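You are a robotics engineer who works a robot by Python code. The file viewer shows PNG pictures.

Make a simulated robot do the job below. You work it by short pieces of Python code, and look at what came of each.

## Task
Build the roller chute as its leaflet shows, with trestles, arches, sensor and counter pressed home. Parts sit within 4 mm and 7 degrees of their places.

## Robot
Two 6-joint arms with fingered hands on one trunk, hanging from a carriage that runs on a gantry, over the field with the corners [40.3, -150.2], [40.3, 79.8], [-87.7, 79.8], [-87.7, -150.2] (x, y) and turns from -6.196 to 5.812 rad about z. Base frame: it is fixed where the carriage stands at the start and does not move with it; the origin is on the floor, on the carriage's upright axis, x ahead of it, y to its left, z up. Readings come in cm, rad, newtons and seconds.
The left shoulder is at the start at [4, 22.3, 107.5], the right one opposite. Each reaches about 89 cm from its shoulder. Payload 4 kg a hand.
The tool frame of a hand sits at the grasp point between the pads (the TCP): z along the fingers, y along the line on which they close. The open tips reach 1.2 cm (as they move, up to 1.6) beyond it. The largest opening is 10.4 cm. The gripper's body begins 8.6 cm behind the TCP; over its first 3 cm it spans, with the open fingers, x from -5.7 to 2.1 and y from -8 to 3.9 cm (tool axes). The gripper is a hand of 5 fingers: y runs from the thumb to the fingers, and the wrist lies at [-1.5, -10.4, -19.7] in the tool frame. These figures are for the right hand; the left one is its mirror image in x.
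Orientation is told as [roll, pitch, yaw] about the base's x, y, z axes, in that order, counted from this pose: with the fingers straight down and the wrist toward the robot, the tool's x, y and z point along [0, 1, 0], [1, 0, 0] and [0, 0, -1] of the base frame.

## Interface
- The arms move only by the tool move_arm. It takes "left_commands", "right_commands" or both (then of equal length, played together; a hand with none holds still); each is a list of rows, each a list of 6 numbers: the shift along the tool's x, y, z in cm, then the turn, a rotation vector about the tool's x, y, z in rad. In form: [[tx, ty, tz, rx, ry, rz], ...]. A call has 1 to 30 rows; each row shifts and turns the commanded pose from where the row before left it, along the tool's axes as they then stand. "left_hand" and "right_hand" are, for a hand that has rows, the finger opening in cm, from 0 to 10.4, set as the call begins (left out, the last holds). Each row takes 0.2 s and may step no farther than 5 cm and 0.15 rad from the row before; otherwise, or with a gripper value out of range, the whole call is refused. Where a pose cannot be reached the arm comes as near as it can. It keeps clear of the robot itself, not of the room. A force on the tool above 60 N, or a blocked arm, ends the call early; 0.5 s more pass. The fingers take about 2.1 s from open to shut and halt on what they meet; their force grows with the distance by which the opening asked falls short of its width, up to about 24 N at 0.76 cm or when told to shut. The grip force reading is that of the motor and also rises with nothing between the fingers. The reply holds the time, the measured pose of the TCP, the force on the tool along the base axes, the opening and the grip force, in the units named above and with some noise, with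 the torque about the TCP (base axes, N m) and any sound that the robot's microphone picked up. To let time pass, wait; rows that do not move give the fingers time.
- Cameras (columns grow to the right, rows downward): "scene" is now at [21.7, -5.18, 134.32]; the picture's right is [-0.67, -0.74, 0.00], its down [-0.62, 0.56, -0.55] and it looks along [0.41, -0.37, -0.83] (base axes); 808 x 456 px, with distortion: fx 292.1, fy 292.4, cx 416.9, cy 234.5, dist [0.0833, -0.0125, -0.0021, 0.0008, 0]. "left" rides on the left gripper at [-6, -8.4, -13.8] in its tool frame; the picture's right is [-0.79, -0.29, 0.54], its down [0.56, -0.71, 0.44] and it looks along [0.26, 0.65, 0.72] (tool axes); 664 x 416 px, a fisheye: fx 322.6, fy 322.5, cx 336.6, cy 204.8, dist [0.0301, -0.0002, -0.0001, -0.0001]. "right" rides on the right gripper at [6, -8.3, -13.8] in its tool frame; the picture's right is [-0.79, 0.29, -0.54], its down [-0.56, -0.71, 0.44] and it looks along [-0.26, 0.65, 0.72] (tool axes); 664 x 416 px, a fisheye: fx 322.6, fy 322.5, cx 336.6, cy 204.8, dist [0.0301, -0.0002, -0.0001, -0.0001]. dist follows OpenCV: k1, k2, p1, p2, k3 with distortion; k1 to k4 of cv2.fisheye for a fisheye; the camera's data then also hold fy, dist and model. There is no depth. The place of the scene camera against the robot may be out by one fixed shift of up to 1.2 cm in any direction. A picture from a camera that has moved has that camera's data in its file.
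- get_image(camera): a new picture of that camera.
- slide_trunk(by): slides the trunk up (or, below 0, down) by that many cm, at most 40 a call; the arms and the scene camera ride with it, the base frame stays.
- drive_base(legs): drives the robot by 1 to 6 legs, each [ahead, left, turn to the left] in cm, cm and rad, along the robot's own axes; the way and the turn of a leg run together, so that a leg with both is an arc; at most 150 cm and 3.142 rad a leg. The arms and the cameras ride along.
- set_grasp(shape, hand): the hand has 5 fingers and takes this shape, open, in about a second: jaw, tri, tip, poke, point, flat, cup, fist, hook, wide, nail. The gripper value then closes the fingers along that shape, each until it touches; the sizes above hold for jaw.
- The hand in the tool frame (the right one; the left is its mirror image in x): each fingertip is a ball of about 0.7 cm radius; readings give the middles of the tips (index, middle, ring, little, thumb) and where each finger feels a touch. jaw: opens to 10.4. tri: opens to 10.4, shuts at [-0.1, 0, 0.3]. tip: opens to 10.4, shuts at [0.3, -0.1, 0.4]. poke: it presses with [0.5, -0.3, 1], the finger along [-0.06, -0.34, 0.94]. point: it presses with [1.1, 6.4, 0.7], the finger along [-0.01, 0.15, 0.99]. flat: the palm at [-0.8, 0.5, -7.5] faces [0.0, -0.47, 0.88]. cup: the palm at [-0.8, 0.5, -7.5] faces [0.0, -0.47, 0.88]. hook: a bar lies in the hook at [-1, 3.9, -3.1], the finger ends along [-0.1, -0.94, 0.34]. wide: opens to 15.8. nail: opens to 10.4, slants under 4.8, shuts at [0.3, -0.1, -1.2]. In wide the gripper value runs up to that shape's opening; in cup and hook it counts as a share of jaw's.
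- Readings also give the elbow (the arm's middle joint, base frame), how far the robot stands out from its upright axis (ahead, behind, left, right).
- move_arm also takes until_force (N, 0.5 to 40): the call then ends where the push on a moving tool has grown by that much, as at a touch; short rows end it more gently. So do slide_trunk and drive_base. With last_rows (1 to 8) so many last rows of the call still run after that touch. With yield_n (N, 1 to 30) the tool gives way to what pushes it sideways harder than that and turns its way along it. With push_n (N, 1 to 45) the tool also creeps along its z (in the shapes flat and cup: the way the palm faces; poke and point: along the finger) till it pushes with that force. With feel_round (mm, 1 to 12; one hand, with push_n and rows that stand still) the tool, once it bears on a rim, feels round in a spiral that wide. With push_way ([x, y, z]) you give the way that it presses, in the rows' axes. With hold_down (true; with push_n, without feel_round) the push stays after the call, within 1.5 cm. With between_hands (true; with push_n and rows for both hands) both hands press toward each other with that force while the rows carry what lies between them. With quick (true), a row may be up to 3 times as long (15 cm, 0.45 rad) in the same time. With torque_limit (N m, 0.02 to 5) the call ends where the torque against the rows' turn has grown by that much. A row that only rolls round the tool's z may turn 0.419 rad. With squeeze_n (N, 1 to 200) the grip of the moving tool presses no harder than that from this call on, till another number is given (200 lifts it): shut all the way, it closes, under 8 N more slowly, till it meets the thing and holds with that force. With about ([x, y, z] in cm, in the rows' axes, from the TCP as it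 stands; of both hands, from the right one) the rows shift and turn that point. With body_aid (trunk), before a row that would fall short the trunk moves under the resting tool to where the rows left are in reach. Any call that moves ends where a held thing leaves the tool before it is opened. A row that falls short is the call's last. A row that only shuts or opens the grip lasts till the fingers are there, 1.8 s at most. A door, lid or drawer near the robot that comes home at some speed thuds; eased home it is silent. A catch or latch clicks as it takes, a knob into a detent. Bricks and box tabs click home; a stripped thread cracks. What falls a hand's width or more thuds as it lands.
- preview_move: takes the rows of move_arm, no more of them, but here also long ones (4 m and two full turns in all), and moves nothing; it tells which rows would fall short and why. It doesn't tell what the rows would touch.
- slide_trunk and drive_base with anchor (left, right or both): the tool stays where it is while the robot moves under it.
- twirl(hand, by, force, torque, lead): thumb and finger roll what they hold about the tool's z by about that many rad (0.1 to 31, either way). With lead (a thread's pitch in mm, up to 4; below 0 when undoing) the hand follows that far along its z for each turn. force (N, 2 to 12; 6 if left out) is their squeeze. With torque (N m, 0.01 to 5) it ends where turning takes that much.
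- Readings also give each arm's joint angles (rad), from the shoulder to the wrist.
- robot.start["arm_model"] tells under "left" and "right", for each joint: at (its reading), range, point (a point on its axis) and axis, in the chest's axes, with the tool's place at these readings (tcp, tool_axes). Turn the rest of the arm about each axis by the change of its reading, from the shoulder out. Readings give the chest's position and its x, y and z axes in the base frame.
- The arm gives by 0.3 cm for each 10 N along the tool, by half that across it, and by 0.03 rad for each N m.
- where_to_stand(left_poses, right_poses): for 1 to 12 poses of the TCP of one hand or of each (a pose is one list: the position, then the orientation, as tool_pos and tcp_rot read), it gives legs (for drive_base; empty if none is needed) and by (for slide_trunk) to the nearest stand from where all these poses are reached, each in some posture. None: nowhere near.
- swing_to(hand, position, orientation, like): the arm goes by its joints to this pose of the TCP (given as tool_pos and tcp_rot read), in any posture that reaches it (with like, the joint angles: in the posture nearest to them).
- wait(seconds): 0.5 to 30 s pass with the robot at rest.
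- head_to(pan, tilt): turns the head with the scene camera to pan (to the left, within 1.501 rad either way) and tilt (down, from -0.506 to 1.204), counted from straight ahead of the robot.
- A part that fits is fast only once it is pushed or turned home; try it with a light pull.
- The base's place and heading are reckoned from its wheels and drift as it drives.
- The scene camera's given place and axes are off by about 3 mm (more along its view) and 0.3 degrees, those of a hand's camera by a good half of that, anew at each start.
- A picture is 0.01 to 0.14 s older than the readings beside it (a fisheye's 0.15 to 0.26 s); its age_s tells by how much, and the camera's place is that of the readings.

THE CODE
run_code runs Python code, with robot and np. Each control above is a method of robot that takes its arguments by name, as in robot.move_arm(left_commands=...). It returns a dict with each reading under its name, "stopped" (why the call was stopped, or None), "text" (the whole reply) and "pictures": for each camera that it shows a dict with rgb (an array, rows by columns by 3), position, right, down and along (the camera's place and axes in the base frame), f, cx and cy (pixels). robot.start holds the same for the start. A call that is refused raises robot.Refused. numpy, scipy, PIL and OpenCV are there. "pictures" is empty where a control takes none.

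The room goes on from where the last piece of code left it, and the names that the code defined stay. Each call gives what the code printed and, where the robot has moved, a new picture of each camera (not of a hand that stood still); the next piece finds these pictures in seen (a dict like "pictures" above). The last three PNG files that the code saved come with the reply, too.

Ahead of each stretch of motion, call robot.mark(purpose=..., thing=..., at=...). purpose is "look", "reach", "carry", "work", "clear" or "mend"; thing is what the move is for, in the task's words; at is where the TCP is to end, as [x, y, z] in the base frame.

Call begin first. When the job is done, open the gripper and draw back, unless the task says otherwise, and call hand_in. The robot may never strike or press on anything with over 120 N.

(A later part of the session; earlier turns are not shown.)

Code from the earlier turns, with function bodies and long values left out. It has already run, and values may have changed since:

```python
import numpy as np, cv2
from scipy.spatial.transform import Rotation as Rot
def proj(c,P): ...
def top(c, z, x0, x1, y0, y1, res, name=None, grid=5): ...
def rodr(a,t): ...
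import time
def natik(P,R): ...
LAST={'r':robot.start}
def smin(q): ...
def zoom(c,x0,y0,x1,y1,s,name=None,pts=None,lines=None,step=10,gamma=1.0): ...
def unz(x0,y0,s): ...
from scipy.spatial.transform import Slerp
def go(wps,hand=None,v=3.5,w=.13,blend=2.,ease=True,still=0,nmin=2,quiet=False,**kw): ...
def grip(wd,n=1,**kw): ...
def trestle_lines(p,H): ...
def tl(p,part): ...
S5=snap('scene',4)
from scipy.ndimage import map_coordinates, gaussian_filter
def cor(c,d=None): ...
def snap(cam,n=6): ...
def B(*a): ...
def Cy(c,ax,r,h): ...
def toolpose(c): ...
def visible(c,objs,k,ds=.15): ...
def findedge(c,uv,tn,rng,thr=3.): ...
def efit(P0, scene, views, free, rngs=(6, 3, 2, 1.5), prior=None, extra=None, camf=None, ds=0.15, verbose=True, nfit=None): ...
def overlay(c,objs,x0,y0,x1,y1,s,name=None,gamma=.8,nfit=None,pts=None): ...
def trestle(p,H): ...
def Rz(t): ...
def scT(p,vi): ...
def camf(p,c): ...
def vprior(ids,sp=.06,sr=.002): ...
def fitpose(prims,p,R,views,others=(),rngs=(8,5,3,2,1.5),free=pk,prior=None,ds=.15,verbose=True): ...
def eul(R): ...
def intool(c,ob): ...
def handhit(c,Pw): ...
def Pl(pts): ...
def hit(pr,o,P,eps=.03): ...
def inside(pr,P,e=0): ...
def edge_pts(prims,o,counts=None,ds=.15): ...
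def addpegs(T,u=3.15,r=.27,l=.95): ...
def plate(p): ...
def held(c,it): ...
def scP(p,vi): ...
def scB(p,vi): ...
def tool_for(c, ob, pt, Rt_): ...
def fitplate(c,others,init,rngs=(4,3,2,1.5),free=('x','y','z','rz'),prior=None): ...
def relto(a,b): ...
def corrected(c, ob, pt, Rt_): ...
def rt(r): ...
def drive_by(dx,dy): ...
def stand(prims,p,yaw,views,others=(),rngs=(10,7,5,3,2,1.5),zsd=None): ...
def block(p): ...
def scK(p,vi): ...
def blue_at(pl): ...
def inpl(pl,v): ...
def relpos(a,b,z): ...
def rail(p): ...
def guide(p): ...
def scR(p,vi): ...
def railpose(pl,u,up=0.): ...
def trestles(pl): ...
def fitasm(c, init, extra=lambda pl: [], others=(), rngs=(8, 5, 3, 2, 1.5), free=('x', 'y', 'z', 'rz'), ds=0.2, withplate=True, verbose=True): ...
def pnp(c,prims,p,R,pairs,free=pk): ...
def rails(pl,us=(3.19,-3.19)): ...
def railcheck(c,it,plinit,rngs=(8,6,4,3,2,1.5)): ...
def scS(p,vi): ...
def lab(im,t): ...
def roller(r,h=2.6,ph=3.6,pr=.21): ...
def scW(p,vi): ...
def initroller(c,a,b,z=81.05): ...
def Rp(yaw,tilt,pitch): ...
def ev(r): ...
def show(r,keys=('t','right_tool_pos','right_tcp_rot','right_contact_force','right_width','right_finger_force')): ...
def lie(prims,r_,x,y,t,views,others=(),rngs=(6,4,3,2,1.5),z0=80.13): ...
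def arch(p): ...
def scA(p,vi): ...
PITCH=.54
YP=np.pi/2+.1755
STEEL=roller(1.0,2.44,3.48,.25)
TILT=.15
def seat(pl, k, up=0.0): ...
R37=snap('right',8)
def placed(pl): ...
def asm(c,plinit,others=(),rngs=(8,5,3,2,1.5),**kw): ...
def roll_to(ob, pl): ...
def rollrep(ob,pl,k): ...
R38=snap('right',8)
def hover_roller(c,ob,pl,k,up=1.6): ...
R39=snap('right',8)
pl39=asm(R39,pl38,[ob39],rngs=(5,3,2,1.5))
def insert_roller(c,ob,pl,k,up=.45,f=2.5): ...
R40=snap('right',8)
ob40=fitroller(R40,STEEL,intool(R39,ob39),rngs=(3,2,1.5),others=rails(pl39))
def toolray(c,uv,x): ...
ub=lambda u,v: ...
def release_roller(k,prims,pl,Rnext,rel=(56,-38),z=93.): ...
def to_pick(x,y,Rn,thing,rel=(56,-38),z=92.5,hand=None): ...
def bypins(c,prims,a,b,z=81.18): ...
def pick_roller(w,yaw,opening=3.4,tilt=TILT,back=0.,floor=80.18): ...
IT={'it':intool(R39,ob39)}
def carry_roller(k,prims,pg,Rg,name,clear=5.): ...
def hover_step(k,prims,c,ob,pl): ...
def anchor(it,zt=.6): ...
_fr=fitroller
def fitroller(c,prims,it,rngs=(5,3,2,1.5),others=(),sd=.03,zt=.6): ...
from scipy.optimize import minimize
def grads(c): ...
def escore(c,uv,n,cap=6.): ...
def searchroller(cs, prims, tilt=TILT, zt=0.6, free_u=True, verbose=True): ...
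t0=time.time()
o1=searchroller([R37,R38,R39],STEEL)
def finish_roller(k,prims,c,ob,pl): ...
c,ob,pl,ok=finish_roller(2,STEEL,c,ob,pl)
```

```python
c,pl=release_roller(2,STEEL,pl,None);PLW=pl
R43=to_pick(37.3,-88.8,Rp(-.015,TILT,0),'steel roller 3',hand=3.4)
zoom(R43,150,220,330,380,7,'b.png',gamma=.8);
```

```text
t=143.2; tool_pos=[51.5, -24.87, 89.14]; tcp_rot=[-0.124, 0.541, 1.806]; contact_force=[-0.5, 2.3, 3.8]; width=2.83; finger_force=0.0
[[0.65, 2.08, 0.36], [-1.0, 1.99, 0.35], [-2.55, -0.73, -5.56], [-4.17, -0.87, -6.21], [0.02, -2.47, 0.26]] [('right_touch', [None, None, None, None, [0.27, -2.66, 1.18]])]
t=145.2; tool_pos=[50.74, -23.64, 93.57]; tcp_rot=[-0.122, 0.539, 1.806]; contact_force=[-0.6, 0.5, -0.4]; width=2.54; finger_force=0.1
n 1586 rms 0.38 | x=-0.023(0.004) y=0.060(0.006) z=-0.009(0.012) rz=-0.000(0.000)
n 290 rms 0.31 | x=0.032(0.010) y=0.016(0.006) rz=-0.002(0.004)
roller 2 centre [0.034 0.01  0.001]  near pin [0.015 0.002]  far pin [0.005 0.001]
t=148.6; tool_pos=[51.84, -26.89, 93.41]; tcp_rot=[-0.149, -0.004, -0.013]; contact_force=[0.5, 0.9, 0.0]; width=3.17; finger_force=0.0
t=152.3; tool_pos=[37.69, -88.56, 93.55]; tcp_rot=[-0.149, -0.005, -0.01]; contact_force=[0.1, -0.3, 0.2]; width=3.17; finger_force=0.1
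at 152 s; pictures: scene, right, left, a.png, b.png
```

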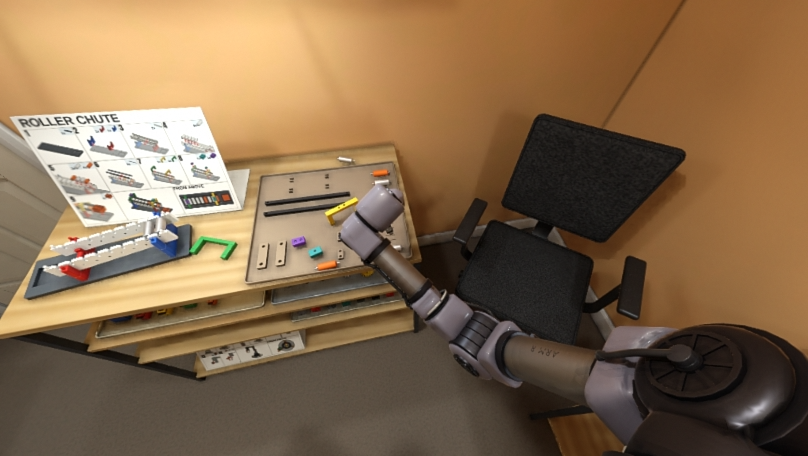

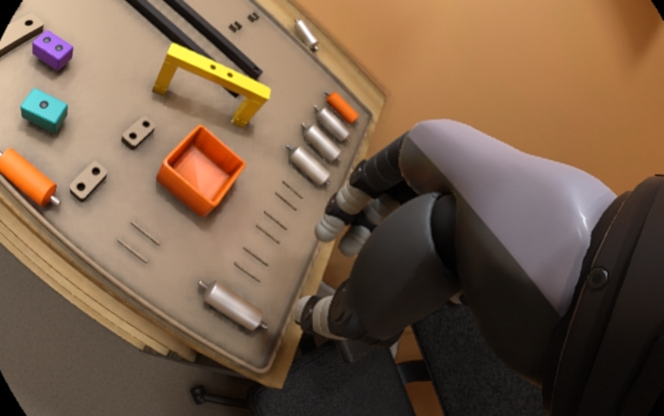

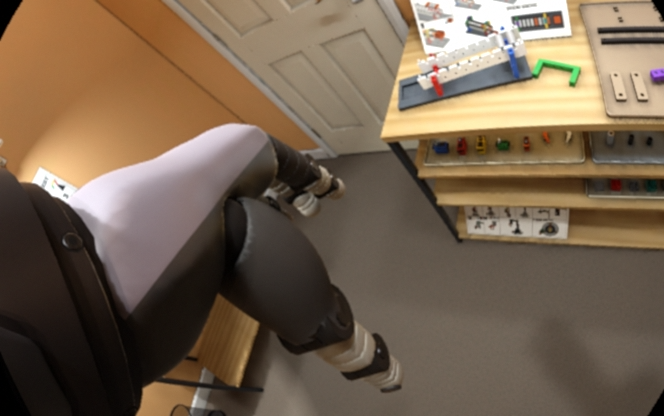

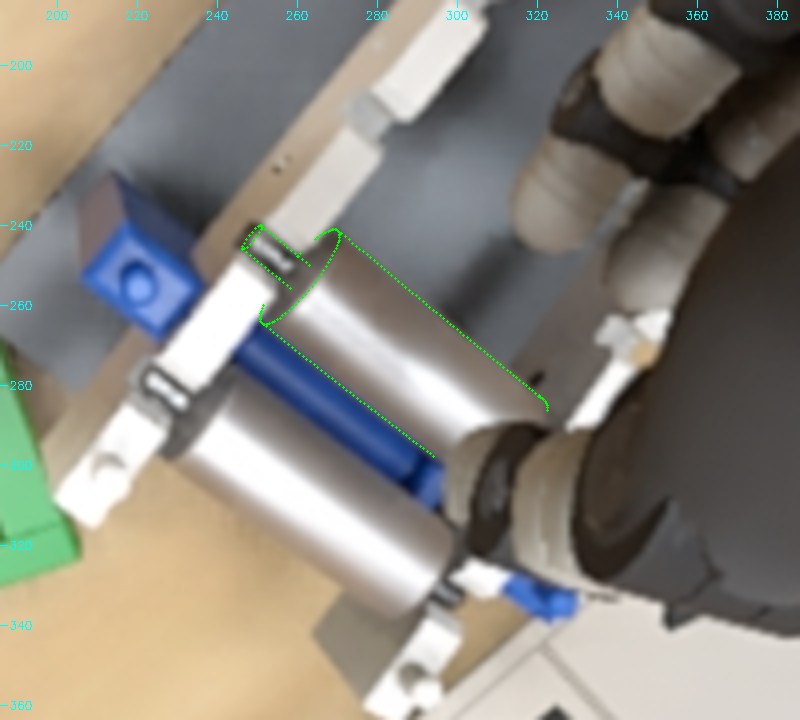

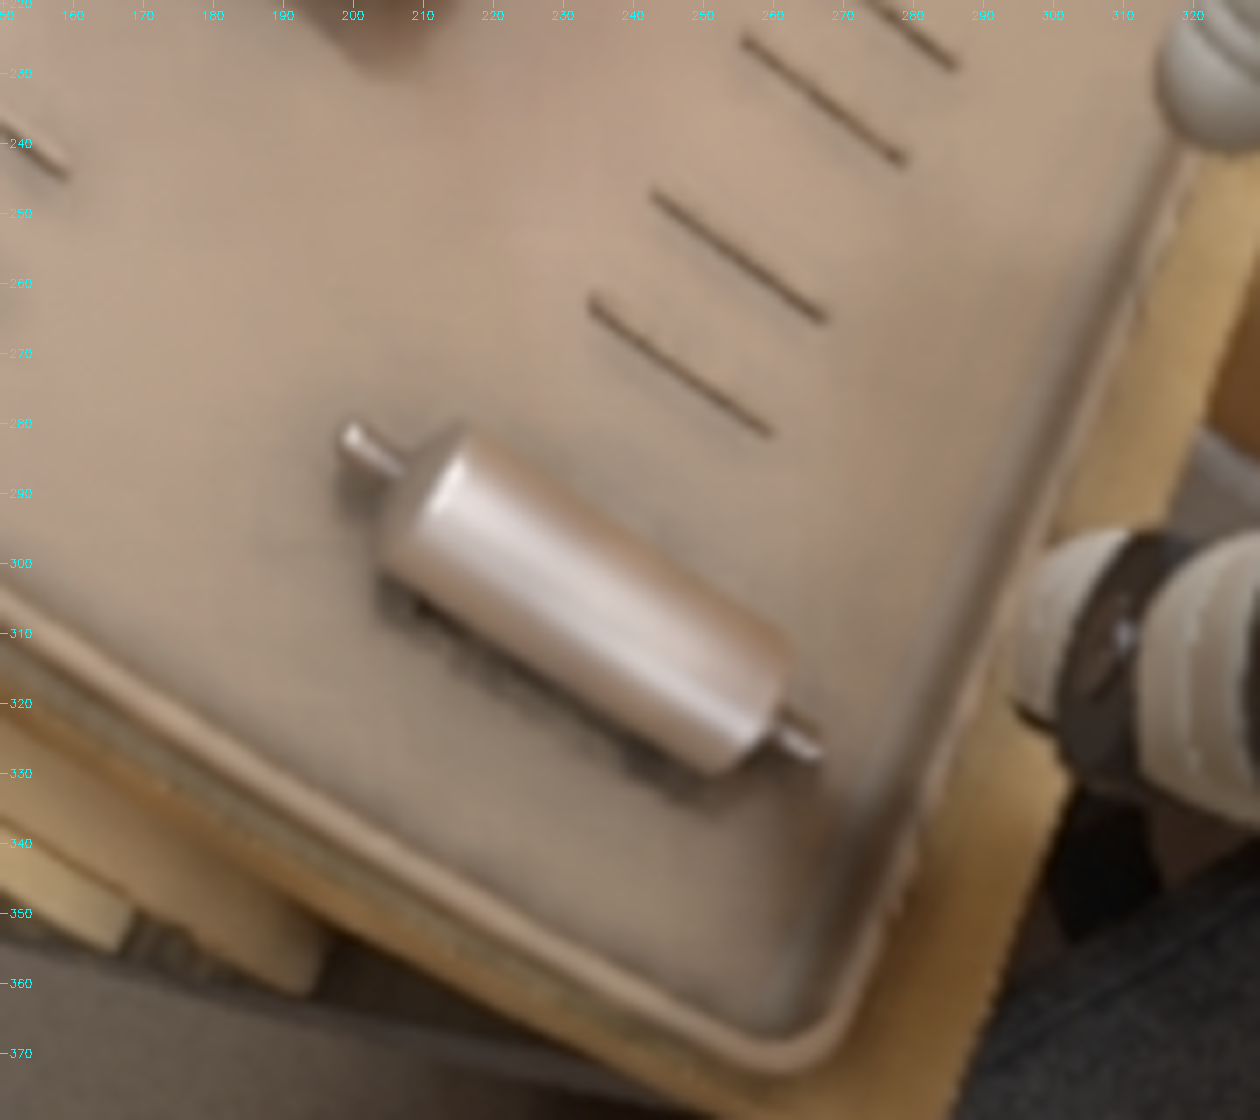

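```python
def handyaw(w,near):
    y=eul(w[2])[2]-np.pi/2;return y+np.pi*np.round((near-y)/np.pi)
u=unz(150,220,7)
w=bypins(R43,STEEL,u(346,440),u(817,757));print(w[1],handyaw(w,0))
pg,Rg=pick_roller(w,handyaw(w,0),opening=3.1)
c0=snap('right',4);overlay(c0,[w],220,200,420,360,4,'b.png');print(LAST['r'].get('right_touch'))
HELD=[]
def carry_roller(k,prims,pg,Rg,name,clear=5.,close=True):
    if close: r=grip(0,squeeze_n=10)
    tg=seat(PLW,k);robot.mark(purpose='carry',thing=name,at=seat(PLW,k,.6).tolist())
    Rc=Rp(YP+.05,TILT,PITCH);ph=relpos(57,-38,93.5)
    Rm=Slerp([0,1],Rot.from_matrix([Rg,Rc]))(.15).as_matrix()
    r=go([(pg+[0,0,clear],Rg),(pg+[0,0,clear+3],Rm),(ph,Rc)],v=2.5,w=.14)
    if r['right_width']<1.2 or r['stopped']: raise Exception('grip lost')
    HELD[:]=[snap('right',6)]
    r=drive_by(tg[0]-ph[0],tg[1]-ph[1])
    c=snap('right',8);HELD.append(c)
    ob=searchroller(HELD,prims);pl=asm(c,PLW,[ob],rngs=(10,7,5,3,2,1.5));print(pl[1],eul(pl[2])[2]);rollrep(ob,pl,k)
    overlay(c,[ob,pl]+trestles(pl)+rails(pl)+placed(pl),170,120,430,360,5,'a.png')
    return c,ob,pl
def hover_step(k,prims,c,ob,pl):
    r=hover_roller(c,ob,pl,k,1.7)
    c2=snap('right',8);HELD.append(c2)
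    ob2=searchroller(HELD[-2:],prims);pl2=asm(c2,pl,[ob2],rngs=(6,4,3,2,1.5));print(pl2[1],eul(pl2[2])[2]);rollrep(ob2,pl2,k)
    overlay(c2,[ob2,pl2]+trestles(pl2)+rails(pl2)+placed(pl2),220,170,380,320,7,'a.png')
    return c2,ob2,pl2
if not LAST['r']['stopped']:
    c,ob,pl=carry_roller(3,STEEL,pg,Rg,'steel roller 3')
```

```text
pins [ 37.396 -85.28   81.18 ] [ 37.197 -92.281  81.18 ] len 7.00
[ 37.297 -88.781  81.18 ] -0.028539893597678168
t=154.5; tool_pos=[37.47, -88.76, 81.79]; tcp_rot=[-0.151, -0.005, -0.025]; contact_force=[-0.3, -0.7, 1.6]; width=2.97; finger_force=0.1
[[1.24, 2.19, 1.23], None, None, None, None]
t=156.0; tool_pos=[37.44, -88.73, 81.75]; tcp_rot=[-0.149, -0.005, -0.025]; contact_force=[0.1, 1.1, 0.2]; width=1.46; finger_force=10.1
[[0.64, 1.16, 0.36], [-1.02, 1.07, 0.38], [-2.6, -0.69, -5.71], [-4.21, -0.92, -6.36], [-0.02, -1.86, 0.34]] [('right_touch', [[0.65, 0.65, 0.58], [-1.07, 0.62, 0.33], None, None, [0.0, -1.27, 0.34]])]
t=159.9; tool_pos=[38.48, -87.89, 93.43]; tcp_rot=[-0.154, 0.536, 1.794]; contact_force=[-0.4, 0.2, 0.2]; width=1.45; finger_force=9.8
t=163.6; tool_pos=[51.05, -22.72, 93.4]; tcp_rot=[-0.151, 0.537, 1.792]; contact_force=[0.3, -0.4, 0.3]; width=1.43; finger_force=9.8
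joint [ 0.016 -0.113  0.006 -0.013] score [1.617 1.33 ]
  single 0 [ 0.007 -0.106  0.008 -0.034]
  single 1 [ 0.025 -0.114  0.003 -0.   ]
n 1608 rms 0.37 | x=0.152(0.004) y=-0.083(0.005) z=0.047(0.012) rz=0.000(0.000)
[ 51.943 -27.024  81.183] 0.17828466428592604
roller 3 centre [ 0.181 -0.998  5.256]  near pin [-1.138  5.181]  far pin [-0.858  5.331]
at 164 s; pictures: scene, right, left, b.png, a.png
```

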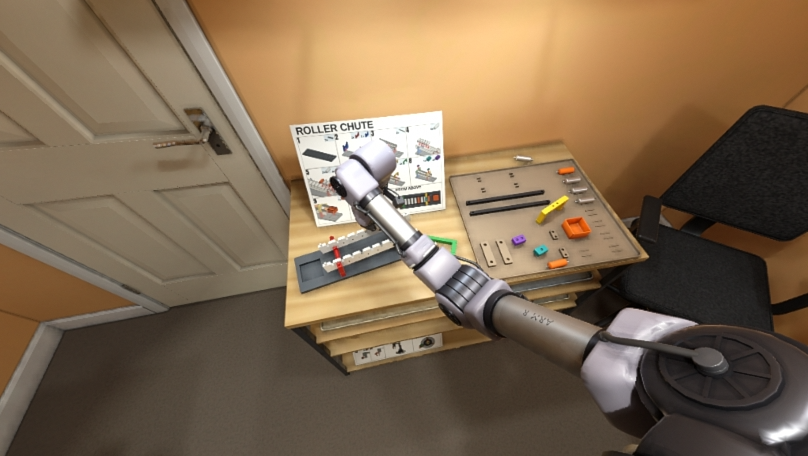

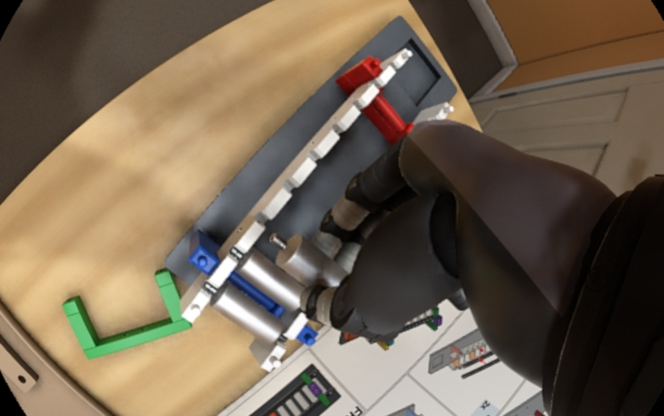

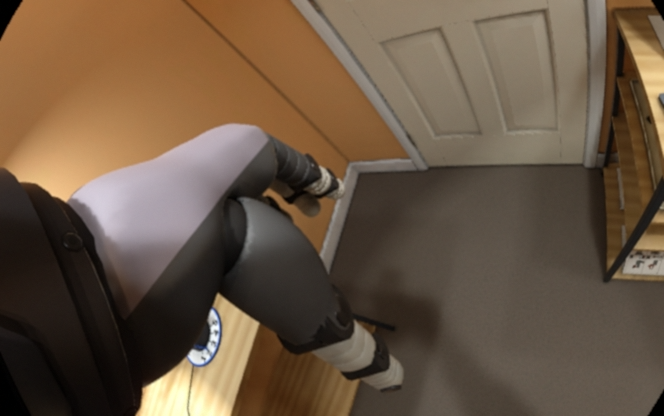

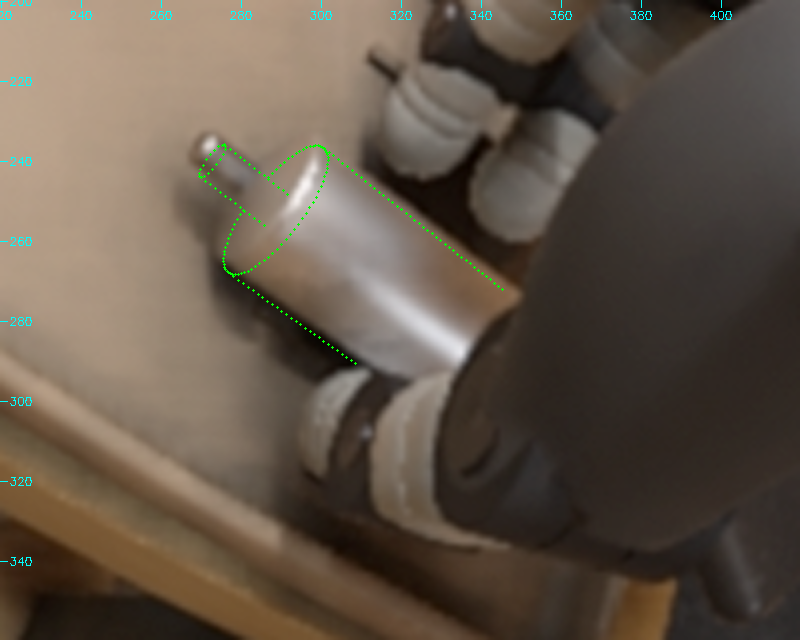

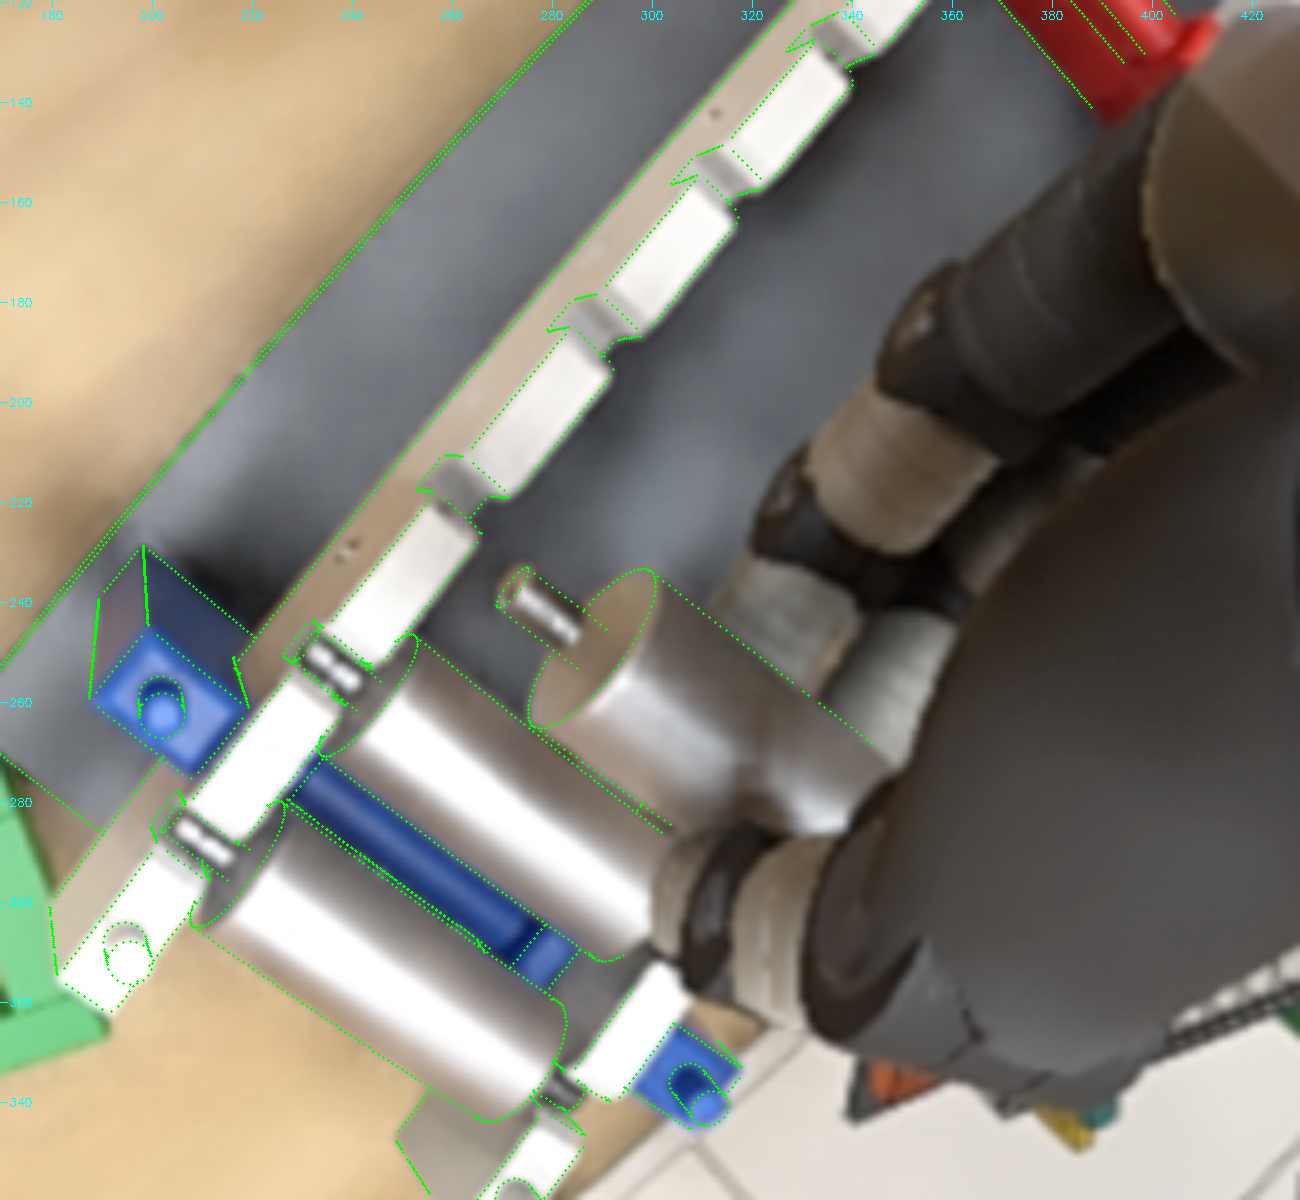

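```python
def finish_roller(k,prims,c,ob,pl,up=.58):
    r=insert_roller(c,ob,pl,k,up)
    c2=snap('right',6);ob2=(prims,)+held(c2,intool(c,ob))
    pl2=asm(c2,pl,[ob2],rngs=(6,4,3,2,1.5),verbose=False);rollrep(ob2,pl2,k)
    overlay(c2,[ob2]+rails(pl2),220,170,380,320,5,'b.png',nfit=1)
    h=(ob2[1]-seat(pl2,k))@railpose(pl2,0)[1][:,2]
    return c2,ob2,pl2,h<.8
c,ob,pl=hover_step(3,STEEL,c,ob,pl)
c,ob,pl,ok=finish_roller(3,STEEL,c,ob,pl);print(ok)
```

```text
t=165.1; tool_pos=[50.89, -22.14, 89.88]; tcp_rot=[-0.133, 0.541, 1.753]; contact_force=[0.1, 1.1, -0.3]; width=1.43; finger_force=9.8
joint [ 0.039 -0.13   0.004  0.013] score [1.345 1.675]
  single 0 [ 0.036 -0.118 -0.001  0.009]
  single 1 [ 0.044 -0.141  0.007  0.017]
n 1610 rms 0.38 | x=-0.062(0.004) y=0.130(0.005) z=-0.098(0.010) rz=-0.001(0.000)
[ 51.872 -26.896  81.085] 0.17742992657290976
roller 3 centre [-0.062 -0.124  1.717]  near pin [-0.095  1.792]  far pin [-0.154  1.641]
t=166.3; tool_pos=[50.89, -22.1, 88.77]; tcp_rot=[-0.161, 0.537, 1.752]; contact_force=[0.2, 0.5, 1.9]; width=1.43; finger_force=10.6
roller 3 centre [-0.034  0.02   0.654]  near pin [0.025 0.655]  far pin [0.016 0.653]
True
at 166 s; pictures: scene, right, a.png, b.png
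```

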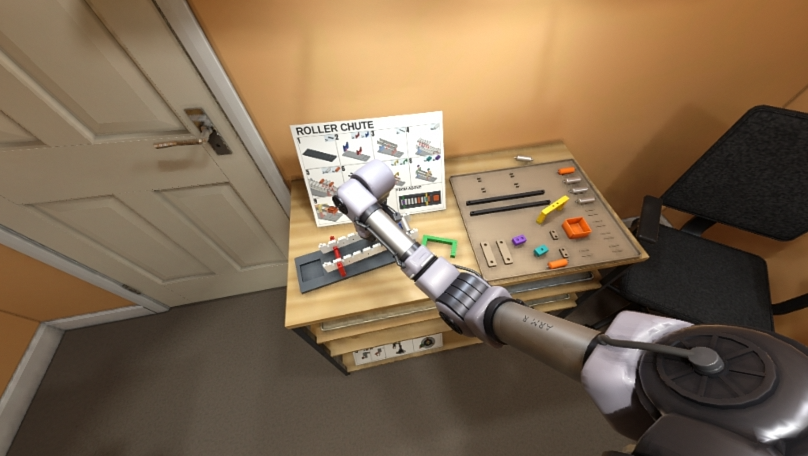

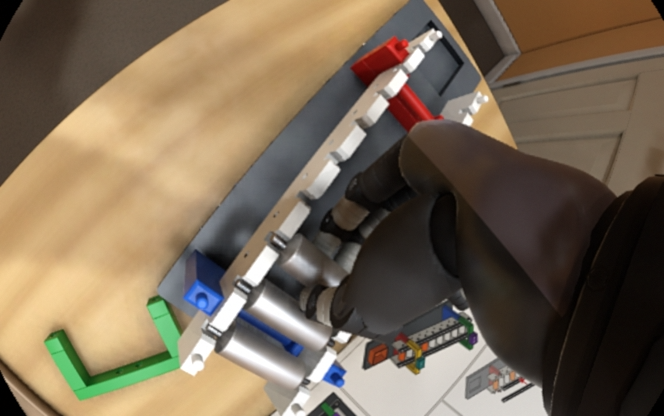

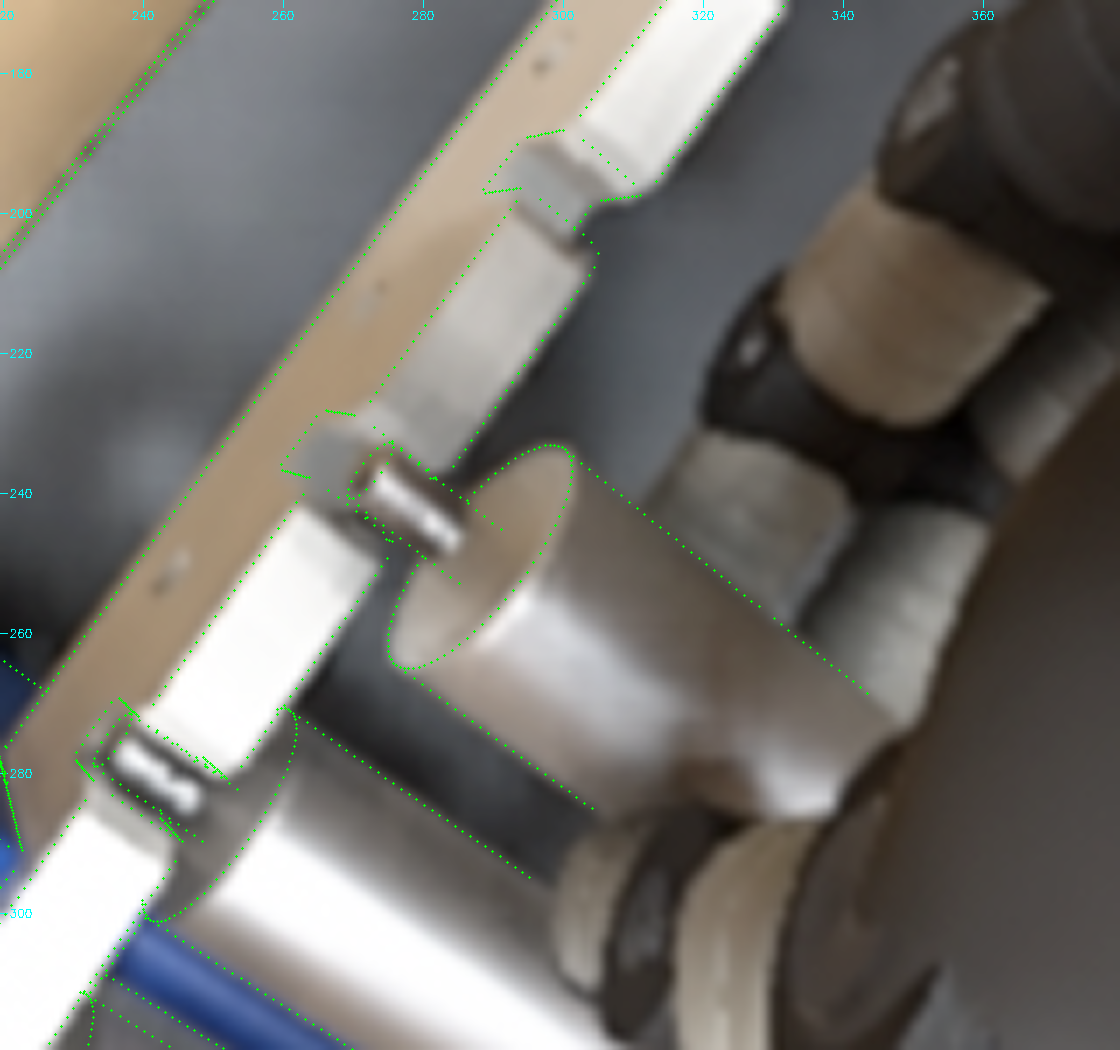

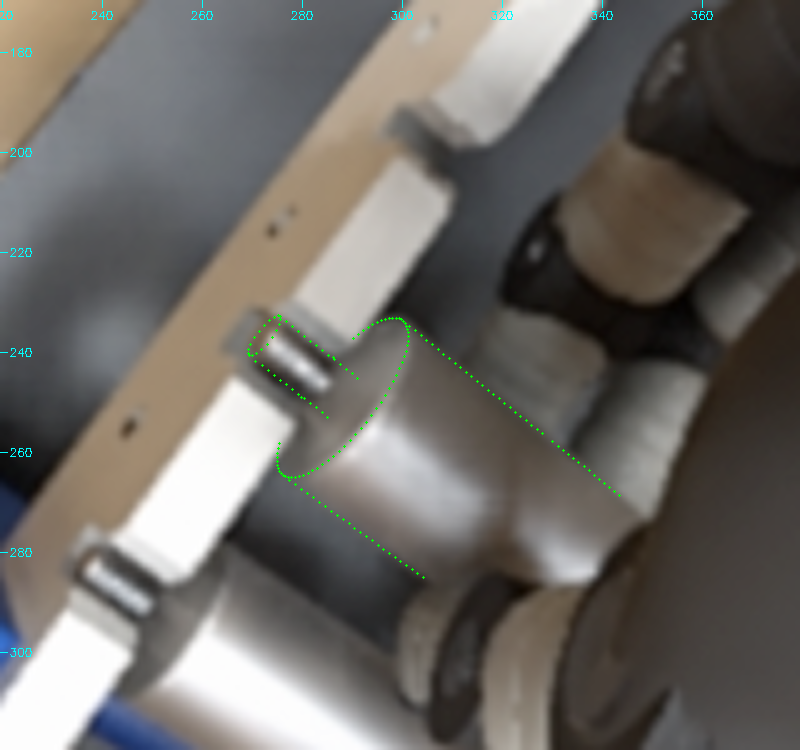

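```python
c,pl=release_roller(3,STEEL,pl,None);PLW=pl
top(cor(S5),80,70,100,-100,-55,20,'b.png')
top(cor(R43),81,70,95,-95,-65,30,'c.png')
for rel in [(56,-38),(58,-42),(54,-44)]:
    P=np.array([[rel[0],rel[1],z-131.3] for z in (81.5,93)]);q,s=natik(P,np.tile(Rp(-.49-.7,TILT,0),(2,1,1)));print(rel,s,smin(q),q[0])
```

```text
t=167.9; tool_pos=[51.0, -22.06, 88.85]; tcp_rot=[-0.162, 0.54, 1.752]; contact_force=[-0.2, 1.3, 1.3]; width=3.02; finger_force=0.1
[[0.7, 2.0, 0.42], [-0.92, 2.09, 0.4], [-2.61, -0.79, -5.56], [-4.15, -1.07, -6.24], [0.03, -2.77, 0.34]] [('right_touch', [None, None, None, None, [0.34, -3.19, 1.08]])]
t=169.5; tool_pos=[50.2, -20.97, 93.22]; tcp_rot=[-0.16, 0.537, 1.753]; contact_force=[-1.2, 0.4, 0.8]; width=2.52; finger_force=0.2
n 1607 rms 0.37 | x=0.014(0.004) y=0.072(0.005) z=0.013(0.011) rz=-0.001(0.000)
n 263 rms 0.31 | x=-0.040(0.011) y=0.000(0.007) rz=0.005(0.004)
roller 3 centre [-0.04   0.007  0.001]  near pin [-0.009 -0.001]  far pin [0.023 0.002]
(56, -38) [0.411 0.321] [10.688 13.44 ] [ 0.482  0.01   1.032 -0.648 -1.409  1.209]
(58, -42) [0.482 0.379] [ 9.029 12.176] [ 0.568  0.08   0.884 -0.593 -1.334  1.209]
(54, -44) [0.529 0.319] [11.2   13.503] [ 0.429  0.127  1.105 -0.534 -1.396  1.153]
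at 170 s; pictures: scene, right, a.png, b.png, c.png
```

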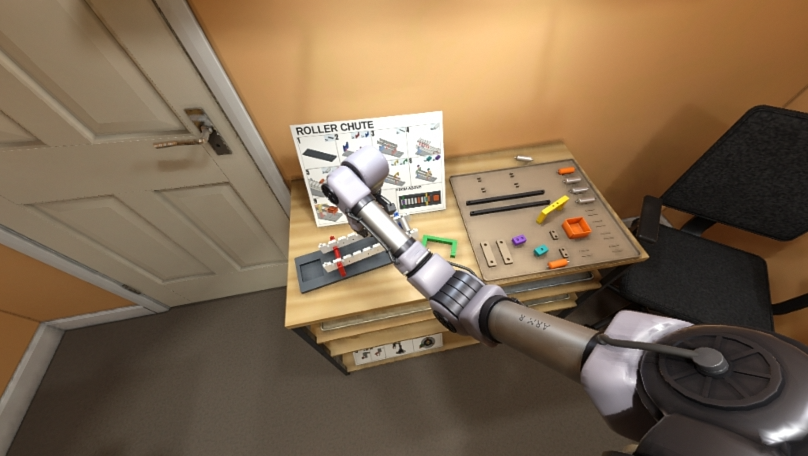

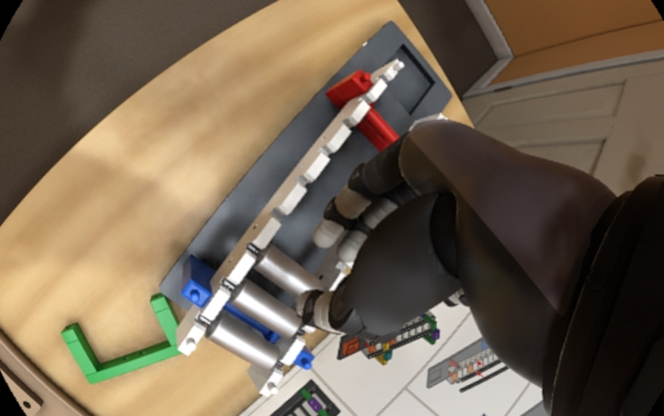

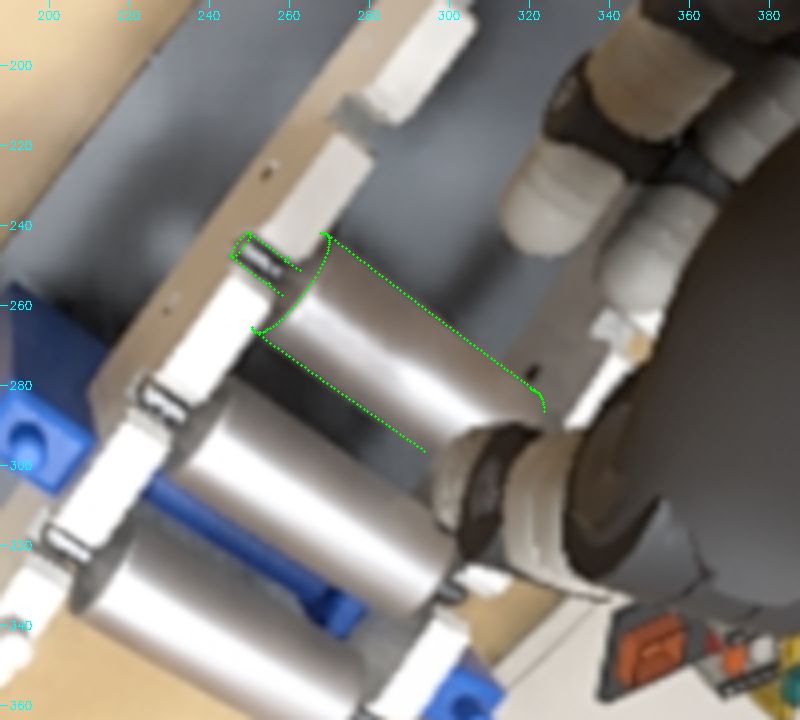

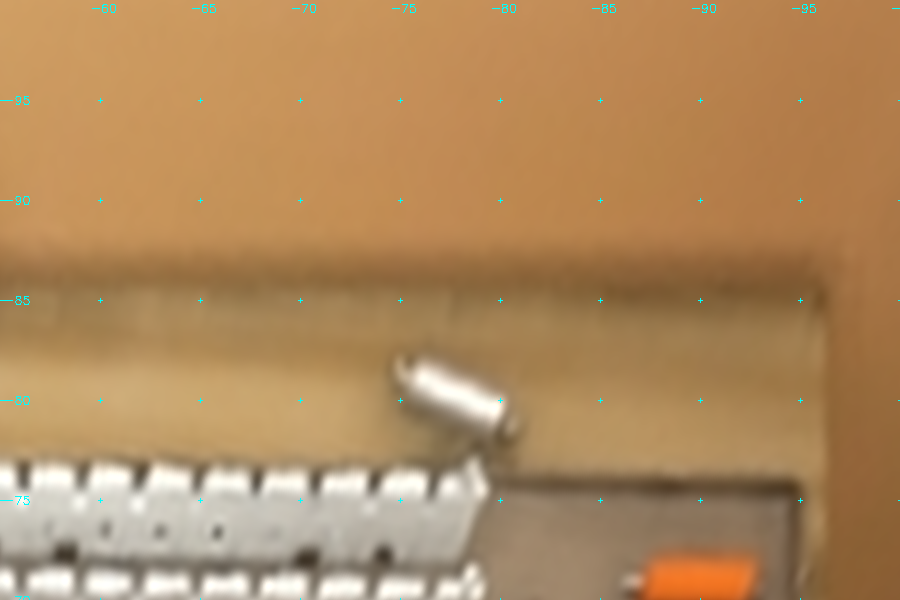

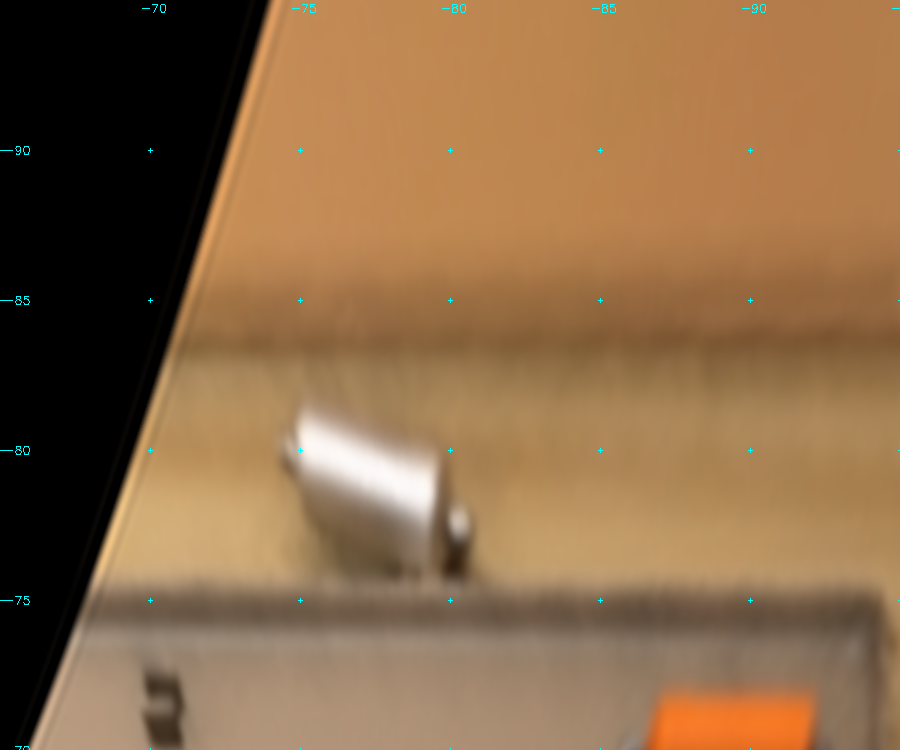

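```python
import inspect
c=snap('scene',2)
zoom(c,0,0,808,456,2,'s.png')
```

```text
crop (im, x0, y0, x1, y1, s, name)
least_squares (fun, x0, jac='2-point', bounds=(-inf, inf), method='trf', ftol=1e-08, xtol=1e-08, gtol=1e-08, x_scale=None, loss='linear', f_scale=1.0, diff_step=None, tr_solver=None, tr_options=None, jac_sparsity=None, max_nfev=None, verbose=0, args=(), kwargs=None, callback=None, workers=None)
camR (c)
proj (c, P)
ray (c, uv)
onz (c, uv, z)
tri (*obs)
snap (cam, n=6)
warp (c, O, U, V, w, h, res, interp=4)
save (im, name)
top (c, z, x0, x1, y0, y1, res, name=None, grid=5)
f (p)
Rrpy (rpy)
rpyR (R)
rodr (a, t)
u (u, v)
fk (h, q)
ik (h, p, R, q0, it=60)
margin (h, q)
allik (h, p, R, n=25)
reachmap (dz, q0s, xs=range(20, 80, 10), ys=range(20, -80, -10), yaws=array([-1.571, -1.309, -1.047, -0.785, -0.524, -0.262,  0.   ,  0.262,  0.524,  0.785,  1.047,  1.309,  1.571,  1.833,  2.094,  2.356]))
vfk (h, q)
vik (h, p, R, q0, it=25)
natik (P, R)
upd (r)
show (r, keys=('t', 'right_tool_pos', 'right_tcp_rot', 'right_contact_force', 'right_width', 'right_finger_force'))
drive_to (x, y, th=0.7)
c1 (u, v)
c2 (u, v)
chest (r=None)
qnow (h='right')
natq (p, R)
ikw (p, R, q0=None, h='right')
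smin (q)
base_now ()
check (base, ps, cz=None)
zoom (c, x0, y0, x1, y1, s, name=None, pts=None, lines=None, step=10, gamma=1.0)
unz (x0, y0, s)
gaussian_filter1d (input, sigma, axis=-1, order=0, output=None, mode='reflect', cval=0.0, truncate=4.0, *, radius=None)
pose (h='right', r=None)
asR (o)
path (wps, v=3.5, w=0.13, start=None, blend=2.0, ease=True, nmin=2)
feas (Pn, Rn)
go (wps, hand=None, v=3.5, w=0.13, blend=2.0, ease=True, still=0, nmin=2, quiet=False, **kw)
campose_in_tool (c, r)
u3 (u, v)
u4 (u, v)
O (c, un, part, L)
fitdict (P0, res, fixed=(), **kw)
tp (p, part, su, uk, sw, zk)
toolpose_from_cam (c, mp=array([  6. ,  -8.3, -13.8]), mR=None)
tw (c, pts)
Rt (yaw, tilt=0.0, pitch=0.0)
setcmd (p, R)
chestf ()
getcmd ()
grip (wd, n=1, **kw)
box (x0, x1, y0, y1, z0, z1)
circ (c, r, ax=2, n=12)
xf (lines, p, R)
trestle_lines (p, H)
tl (p, part)
map_coordinates (input, coordinates, output=None, order=3, mode='constant', cval=0.0, prefilter=True)
gaussian_filter (input, sigma, order=0, output=None, mode='reflect', cval=0.0, truncate=4.0, *, radius=None, axes=None)
cor (c, d=None)
_snap0 (cam, n=4)
B (*a)
Cy (c, ax, r, h)
hit (pr, o, P, eps=0.03)
inside (pr, P, e=0)
edge_pts (prims, o, counts=None, ds=0.15)
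toolpose (c)
handhit (c, Pw)
visible (c, objs, k, ds=0.15)
findedge (c, uv, tn, rng, thr=3.0)
efit (P0, scene, views, free, rngs=(6, 3, 2, 1.5), prior=None, extra=None, camf=None, ds=0.15, verbose=True, nfit=None)
overlay (c, objs, x0, y0, x1, y1, s, name=None, gamma=0.8, nfit=None, pts=None)
trestle (p, H)
Rz (t)
scT (p, vi)
u5 (u, v)
camf (p, c)
vprior (ids, sp=0.06, sr=0.002)
fitpose (prims, p, R, views, others=(), rngs=(8, 5, 3, 2, 1.5), free=['x', 'y', 'z', 'rx', 'ry', 'rz'], prior=None, ds=0.15, verbose=True)
eul (R)
intool (c, ob)
_hit (prim, o, P, eps=0.03)
_inside (prim, P, e=0)
_edge_pts (prims, o, counts=None, ds=0.15)
Pl (pts)
addpegs (T, u=3.15, r=0.27, l=0.95)
plate (p)
scP (p, vi)
held (c, it)
scB (p, vi)
tool_for (c, ob, pt, Rt_)
fitplate (c, others, init, rngs=(4, 3, 2, 1.5), free=('x', 'y', 'z', 'rz'), prior=None)
relto (a, b)
corrected (c, ob, pt, Rt_)
rt (r)
drive_by (dx, dy)
stand (prims, p, yaw, views, others=(), rngs=(10, 7, 5, 3, 2, 1.5), zsd=None)
u13 (u, v)
u3b (u, v)
u4a (u, v)
block (p)
scK (p, vi)
blue_at (pl)
inpl (pl, v)
relpos (a, b, z)
rail (p)
guide (p)
scR (p, vi)
railpose (pl, u, up=0.0)
trestles (pl)
fitasm (c, init, extra=<function <lambda> at 0x7fae07993ec0>, others=(), rngs=(8, 5, 3, 2, 1.5), free=('x', 'y', 'z', 'rz'), ds=0.2, withplate=True, verbose=True)
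railcheck (c, it, plinit, rngs=(8, 6, 4, 3, 2, 1.5))
pnp (c, prims, p, R, pairs, free=['x', 'y', 'z', 'rx', 'ry', 'rz'])
rails (pl, us=(3.19, -3.19))
scS (p, vi)
lab (im, t)
roller (r, h=2.6, ph=3.6, pr=0.21)
scW (p, vi)
initroller (c, a, b, z=81.05)
Rp (yaw, tilt, pitch)
ev (r)
_show (r, keys=('t', 'stopped', 'right_tool_pos', 'right_tcp_rot', 'right_contact_force', 'right_torque', 'right_width', 'right_finger_force', 'robot x, y, heading', 'chest position'))
lie (prims, r_, x, y, t, views, others=(), rngs=(6, 4, 3, 2, 1.5), z0=80.13)
arch (p)
scA (p, vi)
pick_roller (w, yaw, opening=3.4, tilt=0.15, back=0.0, floor=80.18)
seat (pl, k, up=0.0)
placed (pl)
fitroller (c, prims, it, rngs=(5, 3, 2, 1.5), others=(), sd=0.03, zt=0.6)
asm (c, plinit, others=(), rngs=(8, 5, 3, 2, 1.5), **kw)
roll_to (ob, pl)
rollrep (ob, pl, k)
hover_roller (c, ob, pl, k, up=1.6)
insert_roller (c, ob, pl, k, up=0.45, f=2.5)
toolray (c, uv, x)
ua (u, v)
ub (u, v)
uf (u, v)
release_roller (k, prims, pl, Rnext, rel=(56, -38), z=93.0)
bypins (c, prims, a, b, z=81.18)
carry_roller (k, prims, pg, Rg, name, clear=5.0, close=True)
hover_step (k, prims, c, ob, pl)
anchor (it, zt=0.6)
_fr (c, prims, it, rngs=(5, 3, 2, 1.5), others=(), sd=0.12)
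minimize (fun, x0, args=(), method=None, jac=None, hess=None, hessp=None, bounds=None, constraints=(), tol=None, callback=None, options=None)
grads (c)
escore (c, uv, n, cap=6.0)
searchroller (cs, prims, tilt=0.15, zt=0.6, free_u=True, verbose=True)
finish_roller (k, prims, c, ob, pl, up=0.58)
handyaw (w, near)
at 170 s; pictures: s.png
```

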